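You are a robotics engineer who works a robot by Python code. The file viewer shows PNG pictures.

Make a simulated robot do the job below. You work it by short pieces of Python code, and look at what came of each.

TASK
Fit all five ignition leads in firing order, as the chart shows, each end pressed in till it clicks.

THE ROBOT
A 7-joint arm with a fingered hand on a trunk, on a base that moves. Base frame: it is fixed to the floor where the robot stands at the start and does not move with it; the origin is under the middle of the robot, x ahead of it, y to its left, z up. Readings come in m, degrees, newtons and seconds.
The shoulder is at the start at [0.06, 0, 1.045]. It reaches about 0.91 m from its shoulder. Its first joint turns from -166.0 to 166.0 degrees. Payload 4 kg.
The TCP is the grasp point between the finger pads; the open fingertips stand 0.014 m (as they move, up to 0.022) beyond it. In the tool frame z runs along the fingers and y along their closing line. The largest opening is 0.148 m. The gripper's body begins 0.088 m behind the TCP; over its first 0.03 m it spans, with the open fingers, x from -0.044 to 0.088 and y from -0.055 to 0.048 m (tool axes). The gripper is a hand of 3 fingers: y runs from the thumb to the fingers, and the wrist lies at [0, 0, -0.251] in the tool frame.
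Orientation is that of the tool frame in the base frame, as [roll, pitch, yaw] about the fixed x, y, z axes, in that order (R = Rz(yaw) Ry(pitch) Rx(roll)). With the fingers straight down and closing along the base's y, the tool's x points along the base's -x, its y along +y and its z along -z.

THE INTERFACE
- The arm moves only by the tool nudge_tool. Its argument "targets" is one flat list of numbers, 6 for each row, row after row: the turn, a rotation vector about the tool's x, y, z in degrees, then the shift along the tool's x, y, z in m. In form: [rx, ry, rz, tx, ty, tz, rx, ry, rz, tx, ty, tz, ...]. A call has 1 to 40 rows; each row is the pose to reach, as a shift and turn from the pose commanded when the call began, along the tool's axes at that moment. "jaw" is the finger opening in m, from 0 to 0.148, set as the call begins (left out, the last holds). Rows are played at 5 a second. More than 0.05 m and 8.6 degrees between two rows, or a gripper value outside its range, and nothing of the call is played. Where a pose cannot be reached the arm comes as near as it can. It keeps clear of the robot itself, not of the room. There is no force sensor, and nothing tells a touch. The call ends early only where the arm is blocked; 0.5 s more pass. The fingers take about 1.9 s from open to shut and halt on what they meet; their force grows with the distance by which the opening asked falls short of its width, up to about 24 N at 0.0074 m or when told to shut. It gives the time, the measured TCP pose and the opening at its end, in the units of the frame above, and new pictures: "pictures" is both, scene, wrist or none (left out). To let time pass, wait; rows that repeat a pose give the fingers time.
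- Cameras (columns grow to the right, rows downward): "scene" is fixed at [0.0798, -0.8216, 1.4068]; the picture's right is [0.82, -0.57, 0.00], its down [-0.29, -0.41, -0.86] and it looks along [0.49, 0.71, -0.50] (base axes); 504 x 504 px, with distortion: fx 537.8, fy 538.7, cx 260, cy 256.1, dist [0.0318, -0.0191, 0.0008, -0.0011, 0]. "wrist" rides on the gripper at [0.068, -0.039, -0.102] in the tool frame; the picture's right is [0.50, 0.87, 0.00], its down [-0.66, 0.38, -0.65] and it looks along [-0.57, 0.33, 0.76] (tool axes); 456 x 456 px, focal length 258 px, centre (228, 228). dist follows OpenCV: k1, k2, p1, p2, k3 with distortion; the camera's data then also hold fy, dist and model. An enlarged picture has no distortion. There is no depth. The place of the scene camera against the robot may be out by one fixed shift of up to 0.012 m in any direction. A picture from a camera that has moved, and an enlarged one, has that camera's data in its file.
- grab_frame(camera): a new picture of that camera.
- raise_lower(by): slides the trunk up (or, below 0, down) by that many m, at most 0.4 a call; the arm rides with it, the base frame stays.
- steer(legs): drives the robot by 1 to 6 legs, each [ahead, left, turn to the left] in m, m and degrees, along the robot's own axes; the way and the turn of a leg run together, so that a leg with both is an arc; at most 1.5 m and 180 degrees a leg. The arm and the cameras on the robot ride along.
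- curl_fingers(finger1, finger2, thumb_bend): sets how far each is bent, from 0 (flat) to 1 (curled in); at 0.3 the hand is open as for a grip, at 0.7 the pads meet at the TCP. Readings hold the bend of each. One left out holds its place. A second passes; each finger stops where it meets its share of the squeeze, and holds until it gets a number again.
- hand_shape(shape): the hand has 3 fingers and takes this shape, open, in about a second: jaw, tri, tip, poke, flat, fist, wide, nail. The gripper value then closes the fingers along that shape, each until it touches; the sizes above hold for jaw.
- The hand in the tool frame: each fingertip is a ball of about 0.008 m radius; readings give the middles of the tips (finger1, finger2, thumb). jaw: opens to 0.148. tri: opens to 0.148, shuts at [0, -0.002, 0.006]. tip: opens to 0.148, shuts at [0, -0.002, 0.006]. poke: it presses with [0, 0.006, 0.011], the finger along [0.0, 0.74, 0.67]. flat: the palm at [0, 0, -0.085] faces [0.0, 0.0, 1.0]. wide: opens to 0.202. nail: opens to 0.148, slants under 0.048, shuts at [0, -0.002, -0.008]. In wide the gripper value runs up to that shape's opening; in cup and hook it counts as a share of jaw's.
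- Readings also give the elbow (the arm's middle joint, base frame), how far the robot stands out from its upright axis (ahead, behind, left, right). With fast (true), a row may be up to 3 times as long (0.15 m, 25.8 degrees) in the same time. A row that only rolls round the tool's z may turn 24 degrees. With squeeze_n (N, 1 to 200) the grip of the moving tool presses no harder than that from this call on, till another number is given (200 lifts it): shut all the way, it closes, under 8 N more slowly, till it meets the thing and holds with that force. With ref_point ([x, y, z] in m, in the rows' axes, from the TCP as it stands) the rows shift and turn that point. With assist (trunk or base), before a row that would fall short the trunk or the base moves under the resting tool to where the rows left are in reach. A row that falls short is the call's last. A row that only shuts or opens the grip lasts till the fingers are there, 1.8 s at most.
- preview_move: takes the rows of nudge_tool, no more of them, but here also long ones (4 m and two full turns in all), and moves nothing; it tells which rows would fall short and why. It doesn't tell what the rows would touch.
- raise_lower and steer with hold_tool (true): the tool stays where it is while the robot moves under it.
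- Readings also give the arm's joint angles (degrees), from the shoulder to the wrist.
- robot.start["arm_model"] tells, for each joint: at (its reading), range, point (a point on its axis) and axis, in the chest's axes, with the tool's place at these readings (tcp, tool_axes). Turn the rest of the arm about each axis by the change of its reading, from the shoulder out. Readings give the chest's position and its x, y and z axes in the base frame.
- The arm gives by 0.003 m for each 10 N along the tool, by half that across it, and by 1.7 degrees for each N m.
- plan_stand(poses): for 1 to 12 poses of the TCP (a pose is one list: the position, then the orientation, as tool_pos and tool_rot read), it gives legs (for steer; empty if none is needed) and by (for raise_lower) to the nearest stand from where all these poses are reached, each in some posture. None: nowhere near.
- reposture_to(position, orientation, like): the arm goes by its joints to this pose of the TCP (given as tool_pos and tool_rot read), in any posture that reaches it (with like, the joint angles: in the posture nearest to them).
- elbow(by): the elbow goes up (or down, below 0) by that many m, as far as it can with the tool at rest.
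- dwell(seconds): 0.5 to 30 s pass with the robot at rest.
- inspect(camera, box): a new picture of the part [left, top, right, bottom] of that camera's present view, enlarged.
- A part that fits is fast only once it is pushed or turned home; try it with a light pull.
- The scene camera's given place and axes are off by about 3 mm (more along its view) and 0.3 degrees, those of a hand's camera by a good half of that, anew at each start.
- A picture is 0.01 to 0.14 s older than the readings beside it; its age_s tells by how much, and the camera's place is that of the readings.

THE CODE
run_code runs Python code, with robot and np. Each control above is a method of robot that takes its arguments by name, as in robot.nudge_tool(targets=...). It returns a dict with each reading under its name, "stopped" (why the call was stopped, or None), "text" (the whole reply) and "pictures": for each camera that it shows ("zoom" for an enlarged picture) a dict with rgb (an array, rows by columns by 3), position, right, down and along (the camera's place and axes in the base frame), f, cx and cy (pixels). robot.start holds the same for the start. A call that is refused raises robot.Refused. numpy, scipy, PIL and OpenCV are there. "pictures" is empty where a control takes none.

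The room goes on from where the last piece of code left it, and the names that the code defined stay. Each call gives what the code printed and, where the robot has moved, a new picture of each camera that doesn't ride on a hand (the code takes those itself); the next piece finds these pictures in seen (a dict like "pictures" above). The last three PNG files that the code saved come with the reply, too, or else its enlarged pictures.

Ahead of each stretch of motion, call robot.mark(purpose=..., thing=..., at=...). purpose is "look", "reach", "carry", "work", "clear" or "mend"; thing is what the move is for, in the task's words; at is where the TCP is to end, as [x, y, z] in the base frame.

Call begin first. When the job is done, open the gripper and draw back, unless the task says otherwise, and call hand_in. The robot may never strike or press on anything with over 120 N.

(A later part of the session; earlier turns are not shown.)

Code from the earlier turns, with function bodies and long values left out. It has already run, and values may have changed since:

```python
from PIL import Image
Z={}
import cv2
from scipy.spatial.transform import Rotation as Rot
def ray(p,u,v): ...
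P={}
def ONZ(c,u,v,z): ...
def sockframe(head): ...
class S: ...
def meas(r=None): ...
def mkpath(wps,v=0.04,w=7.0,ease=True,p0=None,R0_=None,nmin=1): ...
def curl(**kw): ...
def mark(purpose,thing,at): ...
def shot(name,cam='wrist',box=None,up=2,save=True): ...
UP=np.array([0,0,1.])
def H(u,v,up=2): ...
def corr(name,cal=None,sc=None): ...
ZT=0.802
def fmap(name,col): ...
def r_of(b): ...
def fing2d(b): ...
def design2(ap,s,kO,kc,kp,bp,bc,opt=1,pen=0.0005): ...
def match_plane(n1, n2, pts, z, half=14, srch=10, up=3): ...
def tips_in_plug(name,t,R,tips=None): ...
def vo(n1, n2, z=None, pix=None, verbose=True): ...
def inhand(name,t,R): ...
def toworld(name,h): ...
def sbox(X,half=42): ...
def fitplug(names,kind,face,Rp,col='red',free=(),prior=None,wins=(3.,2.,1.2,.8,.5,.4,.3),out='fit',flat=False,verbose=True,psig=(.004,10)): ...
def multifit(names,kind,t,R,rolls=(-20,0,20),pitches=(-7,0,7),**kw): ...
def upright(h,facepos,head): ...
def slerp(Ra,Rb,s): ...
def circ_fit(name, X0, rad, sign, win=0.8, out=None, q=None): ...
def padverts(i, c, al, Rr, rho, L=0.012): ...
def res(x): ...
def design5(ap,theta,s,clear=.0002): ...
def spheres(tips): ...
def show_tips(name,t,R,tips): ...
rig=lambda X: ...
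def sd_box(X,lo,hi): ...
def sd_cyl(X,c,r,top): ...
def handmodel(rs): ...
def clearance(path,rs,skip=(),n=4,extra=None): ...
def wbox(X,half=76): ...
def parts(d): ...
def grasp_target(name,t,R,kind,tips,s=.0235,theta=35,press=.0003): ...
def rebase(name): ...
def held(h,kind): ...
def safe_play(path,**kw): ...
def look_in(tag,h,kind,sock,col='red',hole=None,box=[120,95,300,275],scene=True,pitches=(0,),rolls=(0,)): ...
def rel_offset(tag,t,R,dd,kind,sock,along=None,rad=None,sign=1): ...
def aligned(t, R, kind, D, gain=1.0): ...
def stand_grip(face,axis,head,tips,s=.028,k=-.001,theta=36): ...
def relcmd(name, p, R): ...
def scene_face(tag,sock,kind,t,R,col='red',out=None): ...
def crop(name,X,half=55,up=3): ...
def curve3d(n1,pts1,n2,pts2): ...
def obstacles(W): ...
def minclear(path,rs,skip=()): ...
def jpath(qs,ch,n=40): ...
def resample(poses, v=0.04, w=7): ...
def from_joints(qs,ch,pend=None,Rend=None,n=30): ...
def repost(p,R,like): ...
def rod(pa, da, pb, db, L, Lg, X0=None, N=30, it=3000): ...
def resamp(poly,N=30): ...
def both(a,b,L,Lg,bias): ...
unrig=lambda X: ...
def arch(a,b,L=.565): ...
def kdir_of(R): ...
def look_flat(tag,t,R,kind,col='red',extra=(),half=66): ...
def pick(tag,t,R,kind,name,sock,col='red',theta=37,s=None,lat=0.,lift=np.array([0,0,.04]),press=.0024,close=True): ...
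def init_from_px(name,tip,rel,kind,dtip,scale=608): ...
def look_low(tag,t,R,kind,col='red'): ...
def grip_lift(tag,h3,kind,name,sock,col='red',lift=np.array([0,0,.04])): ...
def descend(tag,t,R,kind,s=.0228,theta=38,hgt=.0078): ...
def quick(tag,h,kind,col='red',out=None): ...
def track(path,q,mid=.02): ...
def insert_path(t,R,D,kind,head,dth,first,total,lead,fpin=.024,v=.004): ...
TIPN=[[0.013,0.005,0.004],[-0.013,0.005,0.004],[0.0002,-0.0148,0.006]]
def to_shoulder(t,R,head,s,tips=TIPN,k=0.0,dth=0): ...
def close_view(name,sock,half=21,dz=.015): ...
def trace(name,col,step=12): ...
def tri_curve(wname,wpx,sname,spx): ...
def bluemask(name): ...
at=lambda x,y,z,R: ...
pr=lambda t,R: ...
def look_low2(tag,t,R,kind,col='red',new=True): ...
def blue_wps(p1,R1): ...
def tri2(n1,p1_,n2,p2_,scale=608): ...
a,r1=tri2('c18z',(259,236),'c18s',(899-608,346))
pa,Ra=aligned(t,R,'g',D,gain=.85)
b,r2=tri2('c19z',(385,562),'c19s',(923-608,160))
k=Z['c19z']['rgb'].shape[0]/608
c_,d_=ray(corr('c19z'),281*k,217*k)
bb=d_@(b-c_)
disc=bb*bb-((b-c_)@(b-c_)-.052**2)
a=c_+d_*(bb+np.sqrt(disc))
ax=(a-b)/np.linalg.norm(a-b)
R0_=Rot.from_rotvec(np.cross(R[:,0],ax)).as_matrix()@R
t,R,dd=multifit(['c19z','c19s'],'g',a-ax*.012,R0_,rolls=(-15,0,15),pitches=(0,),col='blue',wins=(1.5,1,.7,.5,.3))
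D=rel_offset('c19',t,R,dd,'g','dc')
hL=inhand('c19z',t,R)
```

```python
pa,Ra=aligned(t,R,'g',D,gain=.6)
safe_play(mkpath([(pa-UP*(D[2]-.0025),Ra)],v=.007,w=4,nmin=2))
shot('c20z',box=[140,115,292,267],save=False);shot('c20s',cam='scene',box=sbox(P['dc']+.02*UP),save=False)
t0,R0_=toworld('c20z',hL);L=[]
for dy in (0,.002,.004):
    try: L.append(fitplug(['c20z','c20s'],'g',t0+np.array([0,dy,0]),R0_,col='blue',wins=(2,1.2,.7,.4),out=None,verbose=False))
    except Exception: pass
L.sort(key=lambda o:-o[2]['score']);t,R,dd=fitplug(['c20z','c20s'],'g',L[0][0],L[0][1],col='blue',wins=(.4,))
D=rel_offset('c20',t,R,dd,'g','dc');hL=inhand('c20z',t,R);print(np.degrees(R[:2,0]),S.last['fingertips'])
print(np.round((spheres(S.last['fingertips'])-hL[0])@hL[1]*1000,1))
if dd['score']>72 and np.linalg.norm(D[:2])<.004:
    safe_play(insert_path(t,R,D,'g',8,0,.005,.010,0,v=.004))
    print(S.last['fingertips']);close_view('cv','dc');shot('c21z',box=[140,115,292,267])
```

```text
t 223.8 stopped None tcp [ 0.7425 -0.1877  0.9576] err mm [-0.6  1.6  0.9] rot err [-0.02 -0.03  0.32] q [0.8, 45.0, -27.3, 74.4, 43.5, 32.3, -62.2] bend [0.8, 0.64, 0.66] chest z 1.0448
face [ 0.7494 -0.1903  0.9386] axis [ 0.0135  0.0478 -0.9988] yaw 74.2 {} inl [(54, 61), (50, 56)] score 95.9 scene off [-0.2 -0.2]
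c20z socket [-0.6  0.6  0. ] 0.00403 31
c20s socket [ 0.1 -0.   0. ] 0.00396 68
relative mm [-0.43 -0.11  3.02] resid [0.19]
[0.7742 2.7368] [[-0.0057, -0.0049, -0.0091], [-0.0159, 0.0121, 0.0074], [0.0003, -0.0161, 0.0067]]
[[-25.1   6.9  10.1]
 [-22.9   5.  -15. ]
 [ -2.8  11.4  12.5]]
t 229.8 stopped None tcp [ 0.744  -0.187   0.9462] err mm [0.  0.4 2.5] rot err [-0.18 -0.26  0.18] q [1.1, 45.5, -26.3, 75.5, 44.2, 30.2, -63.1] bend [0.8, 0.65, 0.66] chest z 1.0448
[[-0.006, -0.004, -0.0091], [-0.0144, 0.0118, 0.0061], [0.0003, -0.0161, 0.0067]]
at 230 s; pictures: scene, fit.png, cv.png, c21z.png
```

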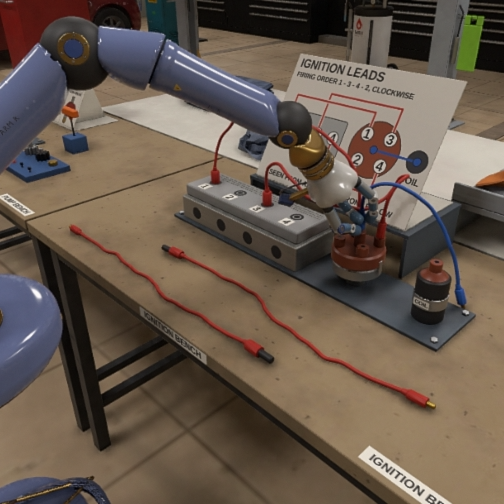

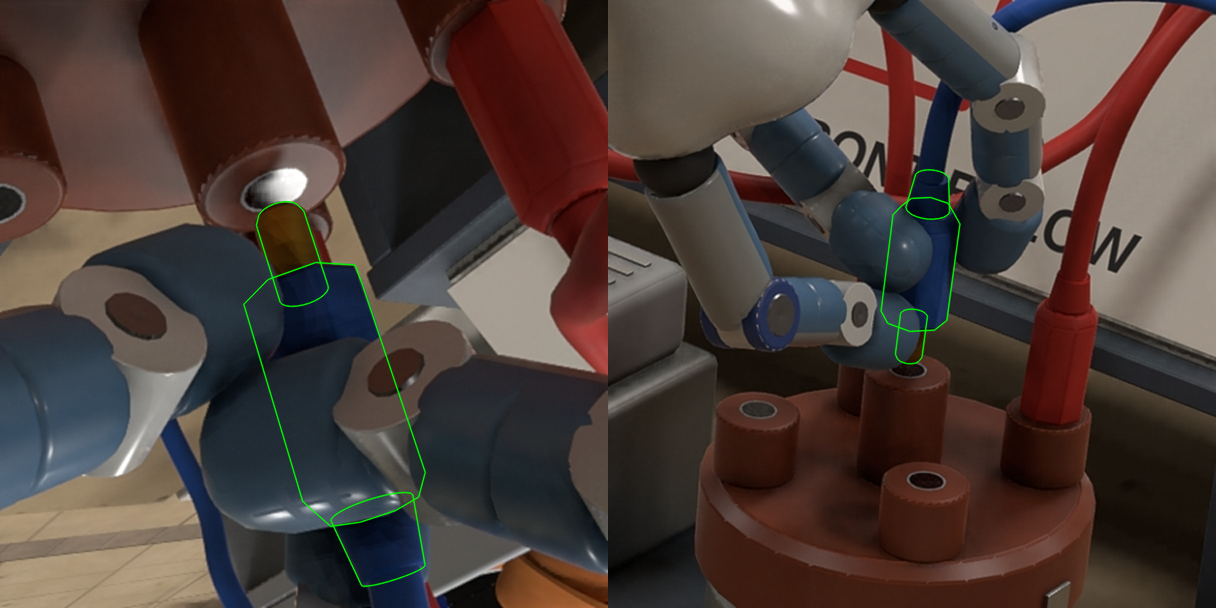

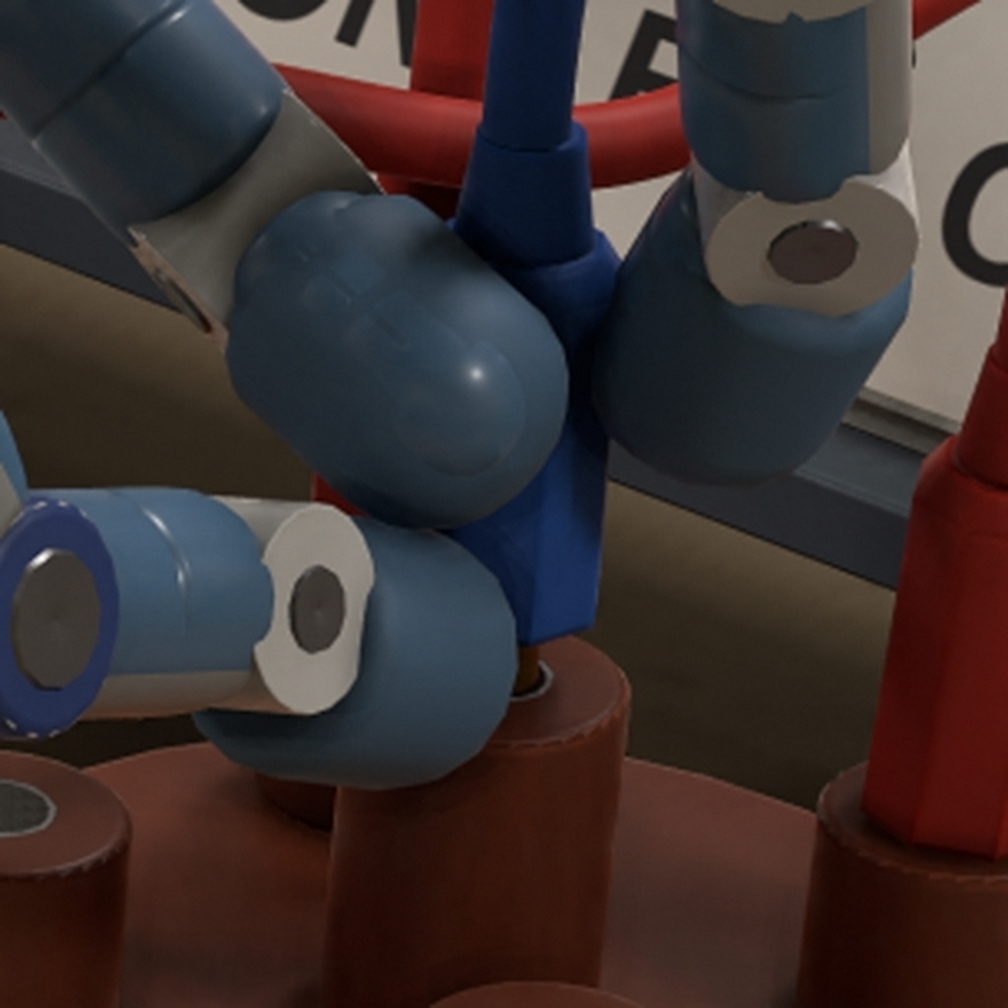

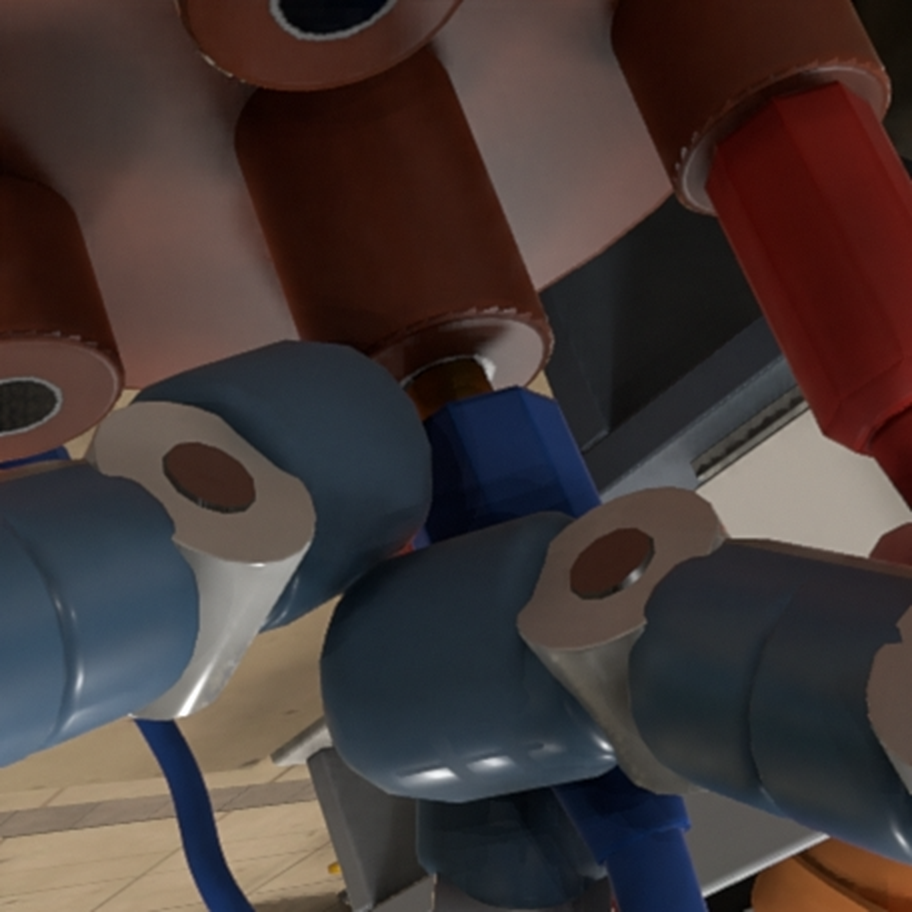

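```python
safe_play(mkpath([(S.p+np.array([.0008,0,-.0035]),S.R)],v=.003,nmin=2,ease=False))
shot('c22z',box=[140,115,292,267],save=False);shot('c22s',cam='scene',box=sbox(P['dc']+.02*UP),save=False)
t,R,dd=multifit(['c22z','c22s'],'g',P['dc']+UP*.004,Rot.from_rotvec(np.cross(R[:,0],-UP)).as_matrix()@R,rolls=(-15,0,15),pitches=(0,),col='blue')
pm,Rm=meas();print((t-P['dc'])*1000,np.degrees(R[:2,0]));print(np.round((np.array(S.last['fingertips'])@Rm.T+pm-P['dc'])*1000,1),S.last['fingertips'])
for r_ in (0,.008,.015,.021): print(r_,np.round((Rm@np.array([r_*.866,r_*.5,.006 if r_>0 else 0])+pm-P['dc'])*1000,1))
print(Rm)
```

```text
t 230.5 stopped None tcp [ 0.7434 -0.1889  0.9453] err mm [-1.4 -1.5  5.1] rot err [-0.28 -0.28  0.18] q [1.2, 45.7, -26.1, 75.3, 44.3, 30.0, -63.2] bend [0.8, 0.64, 0.66] chest z 1.0449
alts [(84, [11.6, -2.1, 2.1]), (84, [-12.8, -2.7, 1.5]), (83, [10.2, -2.3, 2.1])]
face [ 0.7493 -0.1894  0.928 ] axis [-0.054  -0.0074 -0.9985] yaw -172.2 {} inl [(35, 47), (57, 63)] score 85.2 scene off [-0.2 -0.3]
[-0.3193  0.2697  5.2511] [-3.0955 -0.4234]
[[-12.5  -5.1  30. ]
 [  8.9 -10.3  27.2]
 [-14.8  -4.8   8.4]] [[-0.0063, -0.0027, -0.0091], [-0.0146, 0.0108, 0.0064], [0.0003, -0.0161, 0.0067]]
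0 [-6.2  0.8 22.5]
0.008 [-0.9  7.9 18. ]
0.015 [ 0.7 14.7 18.2]
0.021 [ 2.  20.6 18.4]
[[-0.195   0.7797  0.595 ]
 [ 0.9418  0.3183 -0.1085]
 [-0.274   0.5392 -0.7964]]
at 231 s; pictures: scene, fit.png
```

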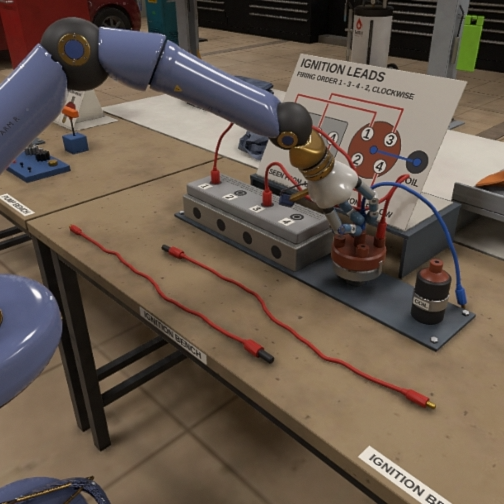

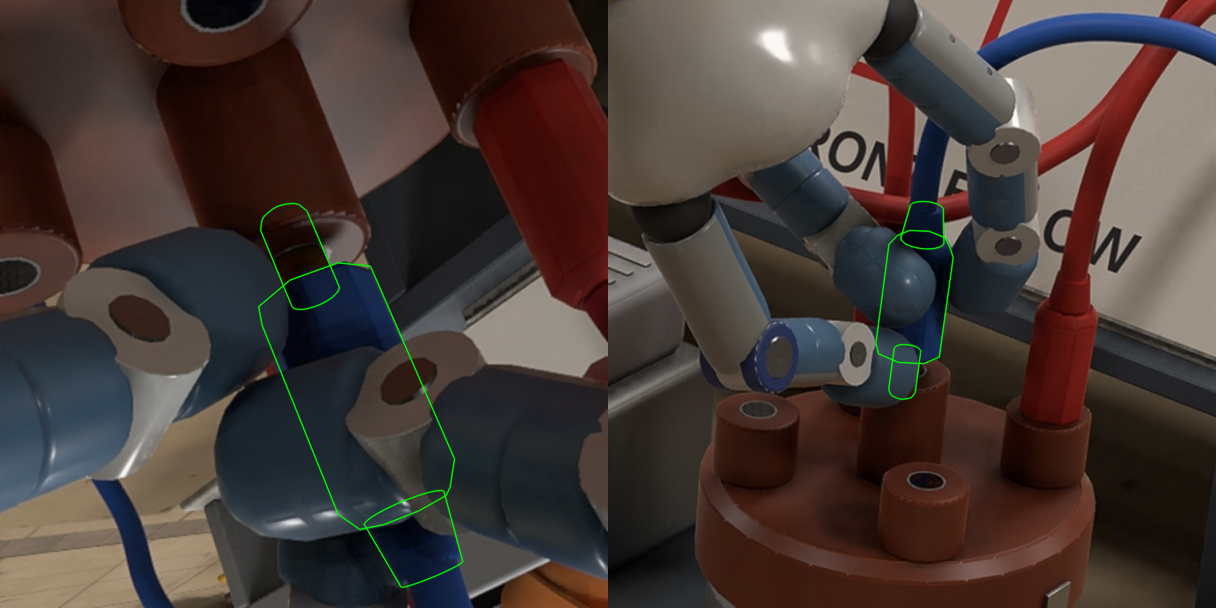

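```python
def stand_pose(sock,head,theta,z,back=0.,tips=TIPN):
    Rg=sockframe(head)@design5(.009,theta,.03)['R'];sp=spheres(tips);mid=(sp[0]+sp[1])/2
    fw=np.array([np.cos(np.radians(head)),np.sin(np.radians(head)),0])
    return P[sock]+UP*z-fw*back-Rg@mid,Rg
mark('mend','blue coil lead: grip the plug squarely on its shoulder',stand_pose('dc',8,32,.037)[0])
safe_play([(S.p+np.array([-.001,-.0008,.0035]),S.R)]*2)
curl(finger1=.79,finger2=.58)
pp,Rp_=stand_pose('dc',8,32,.039,back=.018)
path=mkpath([(S.p+np.array([-.009,0,.002]),S.R),(pp,Rp_)],v=.007,w=5,ease=False)
clearance(path,[.007,.0295,.016],n=5)
safe_play(path)
curl(finger1=.635,finger2=.635,thumb_bend=.668)
shot('c23z',box=[120,95,300,275],save=False);shot('c23s',cam='scene',box=sbox(P['dc']+.02*UP),save=False)
t,R,dd=multifit(['c23z','c23s'],'g',t,R,rolls=(-15,0,15),pitches=(0,),col='blue')
print((t-P['dc'])*1000,np.degrees(R[:2,0]))
```

```text
t 231.1 stopped None tcp [ 0.7435 -0.1882  0.9454] err mm [-0.3  0.   1.7] rot err [-0.18 -0.26  0.28] q [1.4, 45.7, -26.1, 75.2, 44.1, 30.3, -63.2] bend [0.8, 0.64, 0.66] chest z 1.0447
t 232.4 stopped None tcp [ 0.744  -0.1884  0.944 ] err mm [ 0.2 -0.2  0.3] rot err [-0.02 -0.03  0.32] q [1.4, 45.8, -26.0, 75.2, 44.1, 30.4, -63.2] bend [0.8, 0.57, 0.66] chest z 1.0448
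tips [[-0.0063, -0.0027, -0.0091], [-0.0259, 0.0173, 0.0061], [0.0003, -0.0161, 0.0067]] opening 0.006
clearance [('dc', np.float64(2.1), 'f3.0', 0), ('plug d3', np.float64(7.1), 'f2.0', 0), ('lead d3', np.float64(7.6), 'f2.0', 0), ('d4', np.float64(14.7), 'f3.0', 0), ('d2', np.float64(15.8), 'f3.0', 0)]
t 233.9 stopped None tcp [ 0.7218 -0.1922  0.9625] err mm [-0.9  1.2  0.5] rot err [0.18 0.13 0.1 ] q [7.0, 46.1, -26.4, 68.6, 48.1, 48.3, -56.4] bend [0.79, 0.57, 0.66] chest z 1.0443
t 234.8 stopped None tcp [ 0.7218 -0.1921  0.9622] err mm [-0.9  1.3  0.2] rot err [0.2  0.03 0.2 ] q [7.1, 46.1, -26.4, 68.7, 48.2, 48.2, -56.5] bend [0.64, 0.63, 0.66] chest z 1.0443
tips [[0.0171, 0.0099, 0.0057], [-0.0169, 0.0116, 0.006], [-0.0002, -0.0147, 0.0059]] opening 0.0153
alts [(150, [10.4, -2.3, -2.5]), (149, [10.4, -2.3, -2.5]), (144, [-33.1, -1.2, -3.2])]
face [ 0.7501 -0.19    0.928 ] axis [-0.0539  0.0522 -0.9972] yaw 135.9 {} inl [(90, 96), (69, 73)] score 150.2 scene off [ 0.3 -0.1]
[ 0.4929 -0.3309  5.2379] [-3.0862  2.9928]
at 235 s; pictures: scene, fit.png
```

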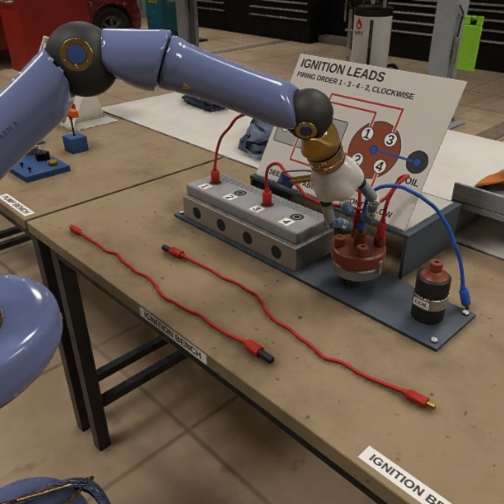

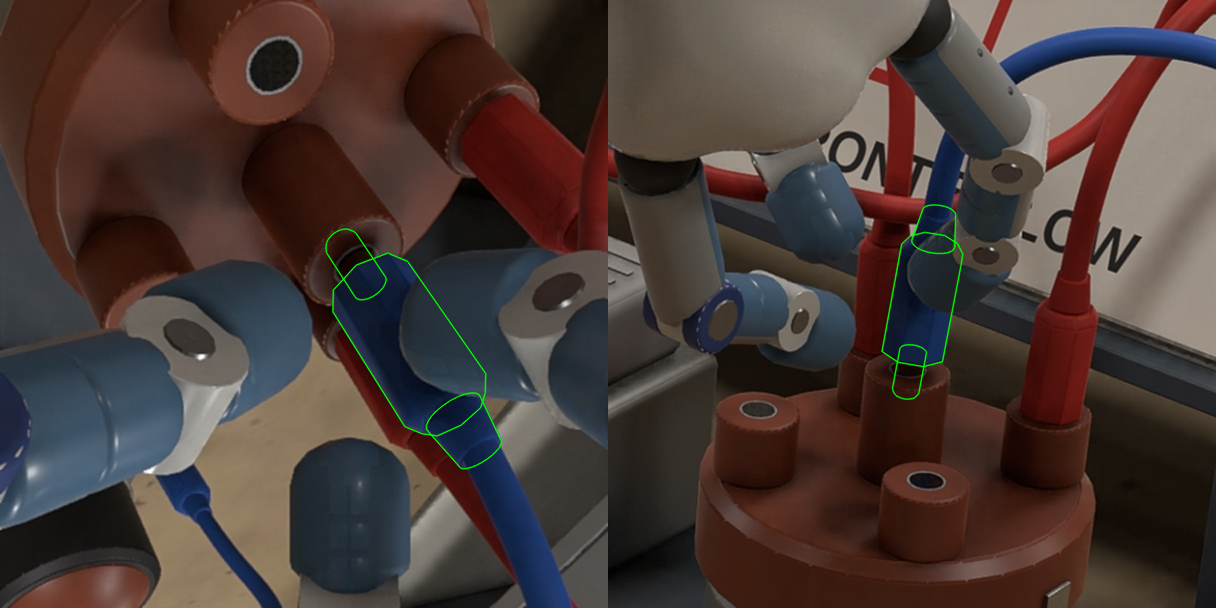

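```python
Rv=Rot.from_rotvec(np.cross(R[:,0],-UP)*.5).as_matrix()@R
pc,Rc=to_shoulder(t,Rv,8,.032,k=.0012)
safe_play(mkpath([(pc,Rc)],v=.007,nmin=3))
pm,Rm=meas();print(np.round((spheres(TIPN)@Rm.T+pm-P['dc'])*1000,1))
curl(finger1=.9,finger2=.9)
shot('c24z',box=[140,115,292,267],save=False);shot('c24s',cam='scene',box=sbox(P['dc']+.02*UP),save=False)
t,R,dd=multifit(['c24z','c24s'],'g',t,Rv,rolls=(-15,0,15),pitches=(0,),col='blue');hL=inhand('c24z',t,R)
print((t-P['dc'])*1000,np.degrees(R[:2,0]));pm,Rm=meas();print(np.round((spheres(S.last['fingertips'])@Rm.T+pm-P['dc'])*1000,1))
```

```text
move [18.9 -0.2 -2. ] thumb rel face [-20.2  -3.8  17.1]
t 236.2 stopped None tcp [ 0.7414 -0.1926  0.9589] err mm [-0.3  1.  -1.1] rot err [0.18 0.13 0.3 ] q [7.7, 49.8, -26.5, 62.1, 47.6, 50.3, -53.5] bend [0.63, 0.63, 0.66] chest z 1.0443
[[ -1.1  11.4  36. ]
 [  2.7 -14.7  35.9]
 [-19.1  -4.5  21. ]]
t 237.0 stopped None tcp [ 0.7412 -0.1915  0.9602] err mm [-0.5  2.1  0.2] rot err [ 0.21 -0.07  0.3 ] q [7.7, 49.8, -26.5, 62.0, 47.6, 50.3, -53.5] bend [0.69, 0.68, 0.66] chest z 1.0443
tips [[0.0125, 0.0039, 0.0041], [-0.012, 0.0037, 0.004], [-0.0002, -0.0147, 0.0059]] opening 0.0076
alts [(98, [-4.0, 1.9, -5.2]), (98, [-4.0, 1.8, -5.2]), (98, [-4.1, 1.8, -5.2])]
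face [ 0.7499 -0.1896  0.9271] axis [ 0.0603  0.0658 -0.996 ] yaw 47.5 {} inl [(57, 58), (46, 53)] score 98.7 scene off [ 0.  -0.6]
[0.347  0.0573 4.2768] [3.4531 3.7719]
[[ -1.5  11.7  36.9]
 [  1.7 -12.4  36.8]
 [-19.2  -3.4  22.4]]
at 237 s; pictures: scene, fit.png
```

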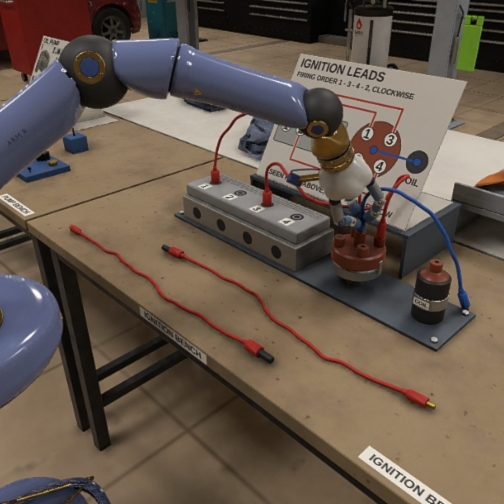

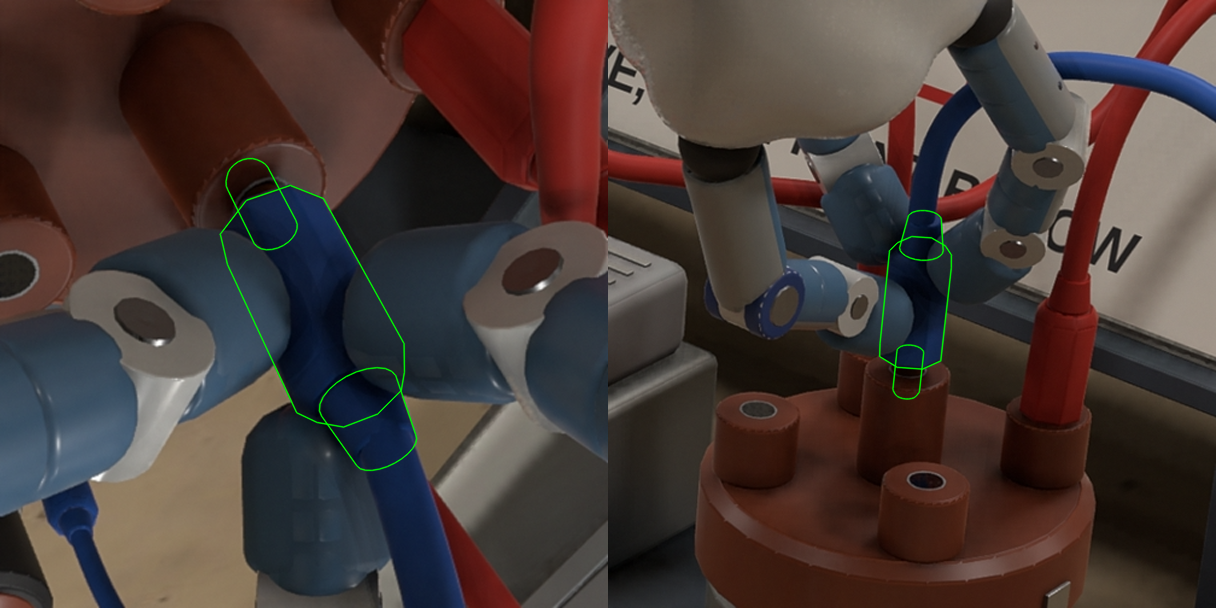

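```python
mark('work','blue coil lead: press home in the distributor centre',S.p-UP*.005)
safe_play(mkpath([(S.p+np.array([.002,.0012,-.004]),S.R),(S.p+np.array([.0042,.002,-.0145]),S.R)],v=.003,ease=False))
shot('c25z',box=[140,115,292,267],save=False);shot('c25s',cam='scene',box=sbox(P['dc']+.02*UP),save=False)
Rv=Rot.from_rotvec(np.cross(R[:,0],-UP)*.7).as_matrix()@R
t,R,dd=multifit(['c25z','c25s'],'g',P['dc']+UP*.001,Rv,rolls=(-15,0,15),pitches=(0,),col='blue');hL=inhand('c25z',t,R)
print((t-P['dc'])*1000,np.degrees(R[:2,0]));pm,Rm=meas();print(np.round((spheres(S.last['fingertips'])@Rm.T+pm-P['dc'])*1000,1))
close_view('cv','dc')
```

```text
t 238.6 stopped None tcp [ 0.7447 -0.1916  0.9553] err mm [-1.2  0.   9.8] rot err [-0.01 -0.61  0.2 ] q [7.8, 50.4, -25.9, 62.0, 48.0, 48.9, -53.9] bend [0.69, 0.67, 0.66] chest z 1.046
alts [(101, [-2.7, -3.6, 0.2]), (94, [-7.5, -3.9, -0.3]), (90, [7.6, -3.2, 0.5])]
face [ 0.7508 -0.1904  0.9258] axis [-0.0311  0.0614 -0.9976] yaw 116.9 {} inl [(59, 67), (49, 56)] score 101.6 scene off [-0.6 -0.6]
[ 1.1585 -0.7531  3.0086] [-1.781   3.5163]
[[  1.2  10.3  32.4]
 [  6.8 -14.9  32.8]
 [-15.6  -3.5  17.4]]
at 239 s; pictures: scene, fit.png, cv.png
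```

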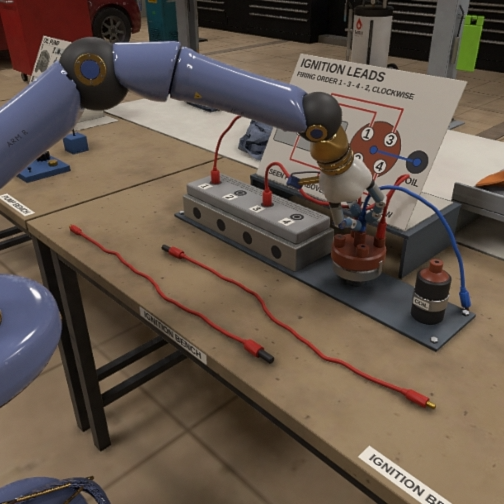

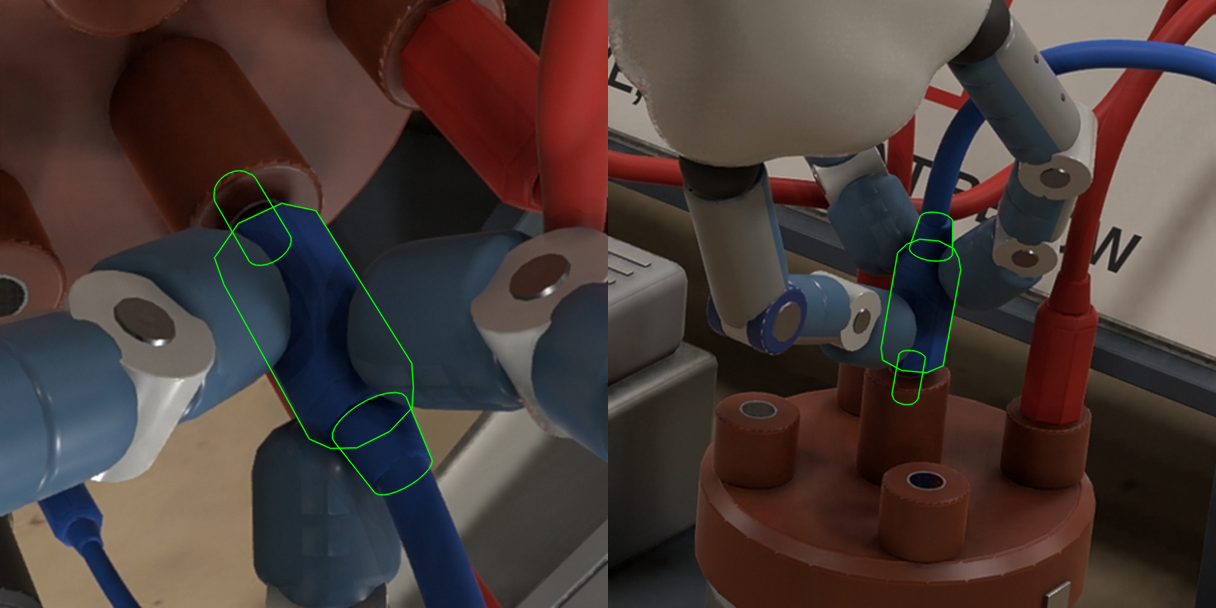

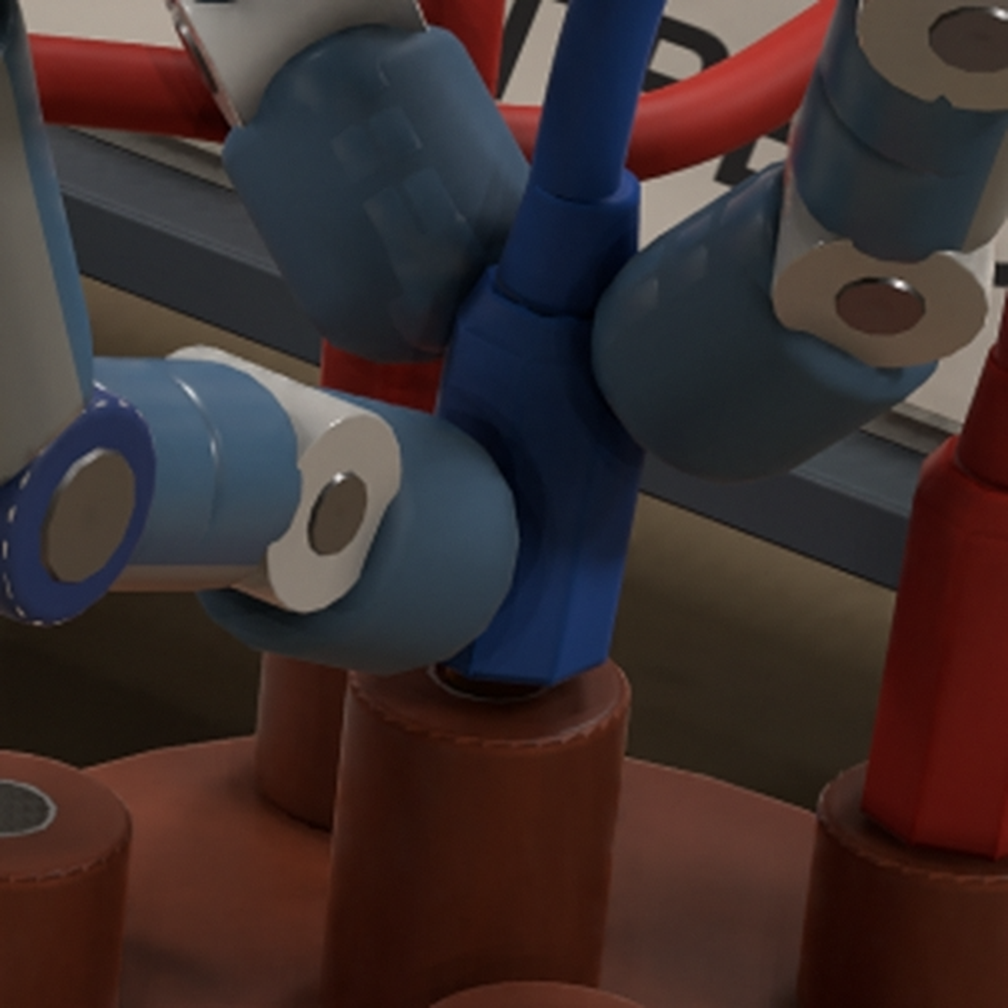

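```python
safe_play(mkpath([(S.p+np.array([-.0014,.0036,-.001]),S.R)],v=.002,ease=False))
def seat_fit(tag,sock,kind,t,R,col='red',z=.001):
    shot(tag+'z',box=[140,115,292,267] if kind=='g' else [120,95,300,275],save=False);shot(tag+'s',cam='scene',box=sbox(P[sock]+.02*UP),save=False)
    Rv=Rot.from_rotvec(np.cross(R[:,0],-UP)*.7).as_matrix()@R
    t,R,dd=multifit([tag+'z',tag+'s'],kind,P[sock]+UP*z,Rv,rolls=(-15,0,15),pitches=(0,),col=col)
    print('face-socket',np.round((t-P[sock])*1000,1),'tilt',np.round(np.degrees(R[:2,0]),1));pm,Rm=meas();print(np.round((spheres(S.last['fingertips'])@Rm.T+pm-P[sock])*1000,1).tolist(),S.last['fingertips'])
    return t,R
t,R=seat_fit('c26','dc','g',t,R,'blue')
close_view('cv','dc')
```

```text
t 239.3 stopped None tcp [ 0.7438 -0.1894  0.9521] err mm [-0.7 -1.4  7.6] rot err [-0.01 -0.61  0.1 ] q [7.5, 50.1, -25.8, 63.1, 48.0, 48.2, -54.2] bend [0.69, 0.67, 0.66] chest z 1.0445
alts [(91, [-1.4, 0.1, -0.1]), (90, [-1.1, 0.1, -0.1]), (87, [15.5, 0.1, -0.1])]
face [ 0.7508 -0.1898  0.9212] axis [-0.0051  0.0179 -0.9998] yaw 106.0 {} inl [(52, 60), (44, 53)] score 90.8 scene off [-0.8  0.1]
face-socket [ 1.2 -0.2 -1.6] tilt [-0.3  1. ]
[[0.3, 12.5, 29.2], [6.1, -12.9, 29.5], [-16.5, -1.3, 14.2]] [[0.0104, 0.005, 0.0033], [-0.0136, 0.0073, 0.0042], [-0.0002, -0.0147, 0.0059]]
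at 239 s; pictures: scene, fit.png, cv.png
```

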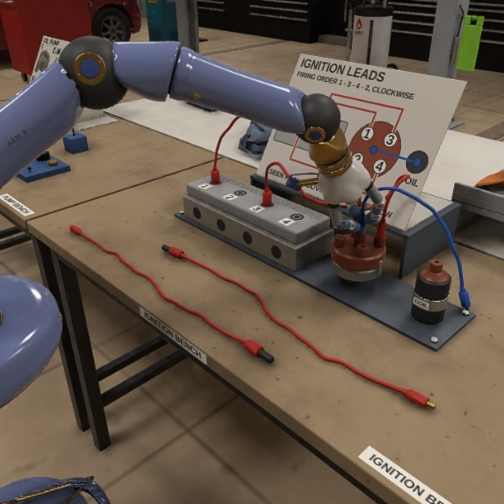

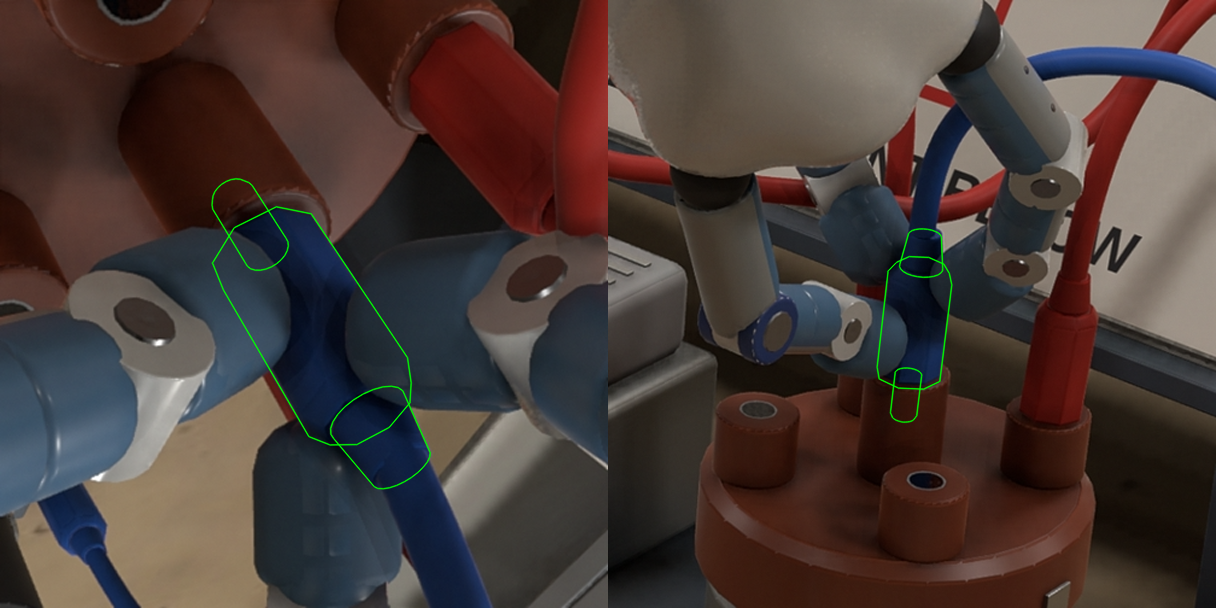

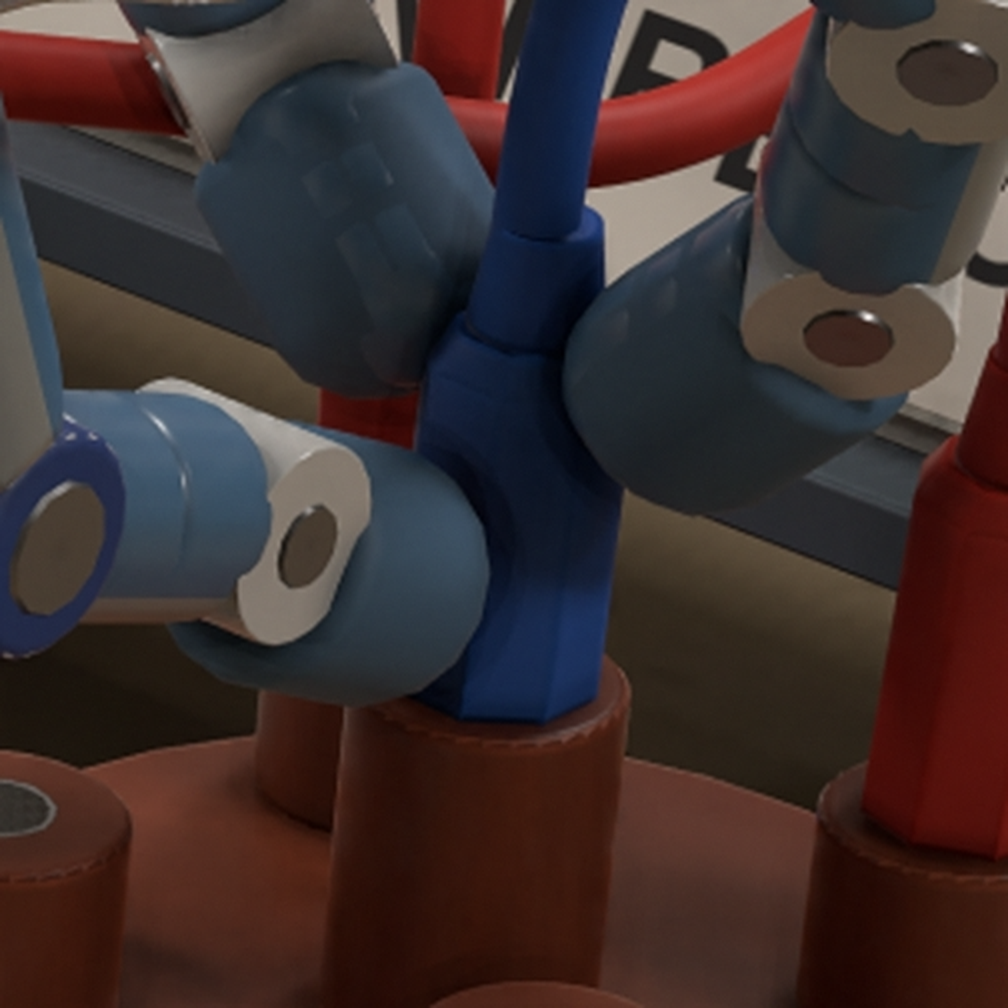

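```python
mark('work','blue coil lead: light pull at the distributor centre',S.p+UP*.011)
safe_play(mkpath([(S.p+np.array([-.0025,-.0015,.0118]),S.R)],v=.005,ease=False))
t2,R2=scene_face('c27s','dc','g',t,R,col='blue');print(S.last['fingertips'])
close_view('cv','dc')
shot('sbr',cam='scene',box=[420,255,500,335])
shot('w',cam='wrist')
```

```text
t 240.3 stopped None tcp [ 0.7439 -0.1874  0.9546] err mm [ 1.9  2.1 -1.7] rot err [0.18 0.13 0.2 ] q [7.4, 49.8, -26.0, 62.7, 47.3, 49.4, -53.3] bend [0.7, 0.67, 0.66] chest z 1.045
c27s scene face height mm -0.31 score 49
[[0.0105, 0.0038, 0.0032], [-0.0135, 0.0059, 0.0037], [-0.0002, -0.0147, 0.0059]]
at 240 s; pictures: scene, cv.png, sbr.png, w.png
```

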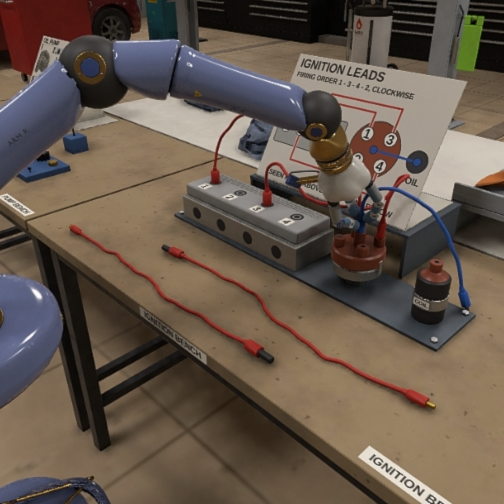

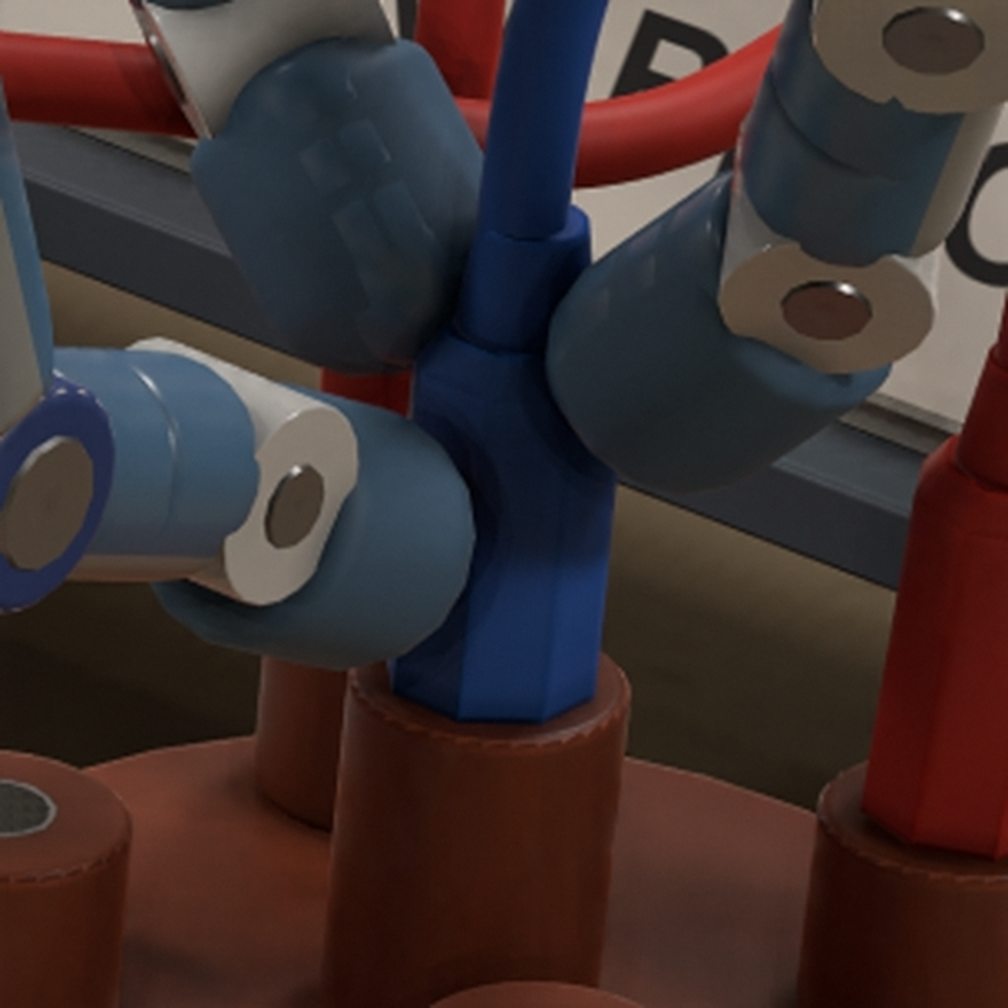

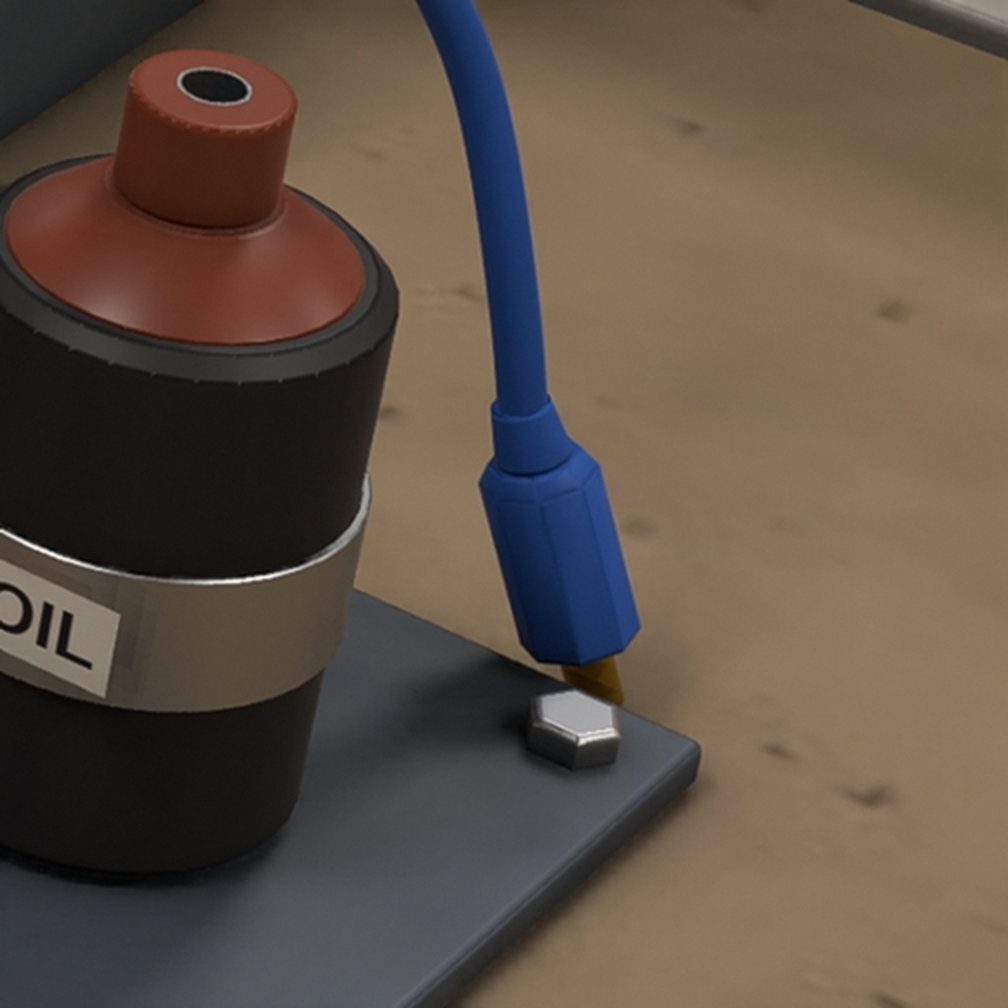

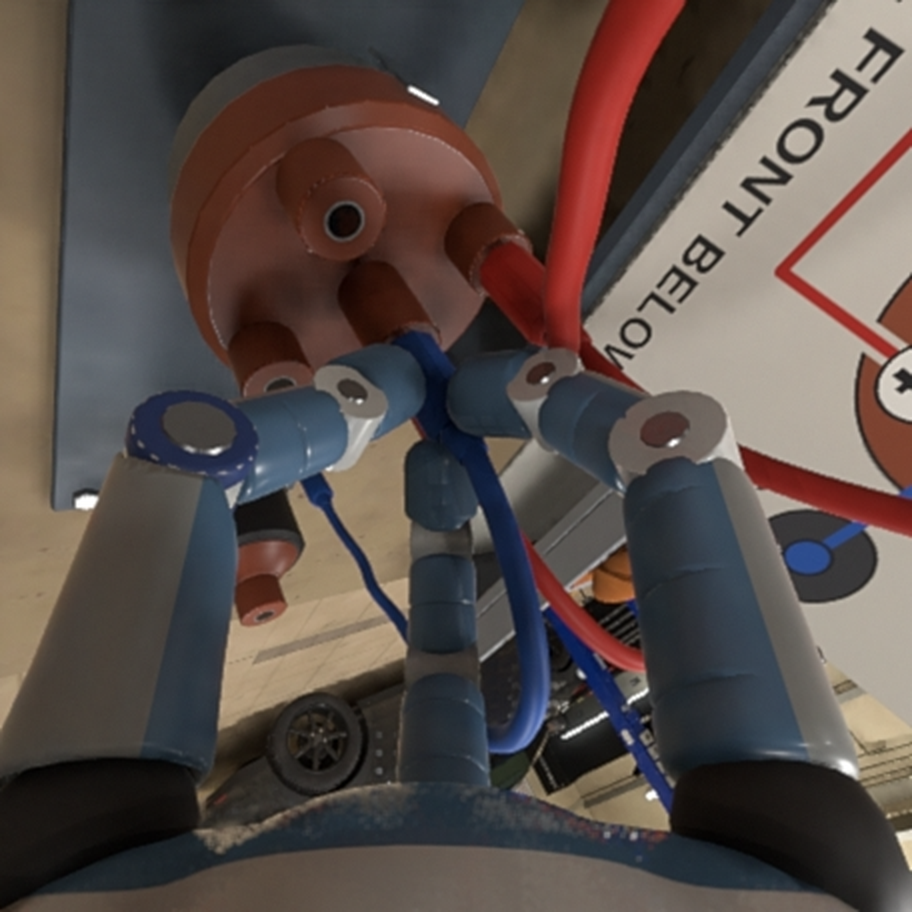

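```python
shot('c28z',box=[135,222,195,282],save=False)
shot('sbr2',cam='scene',box=[445,280,485,320],save=False)
Image.fromarray(np.hstack([cv2.resize(Z[n]['rgb'],(608,608)) for n in('c28z','sbr2')])).save('two.png')
a=ONZ('sbr',*H(600,715),ZT+.002);print(a,rig(a))
print(robot.start.get('stands out'),S.last['stands out'],S.last['robot x, y, heading'])
shot('sall',cam='scene',box=[0,200,304,504])
```

```text
[ 0.8556 -0.3766  0.8023] [ 0.0703 -0.3629  0.8023]
[0.312, 0.285, 0.324, 0.335] [0.769, 0.285, 0.324, 0.265] [0.001, 0.0009, 0.0]
at 240 s; pictures: two.png, sall.png
```

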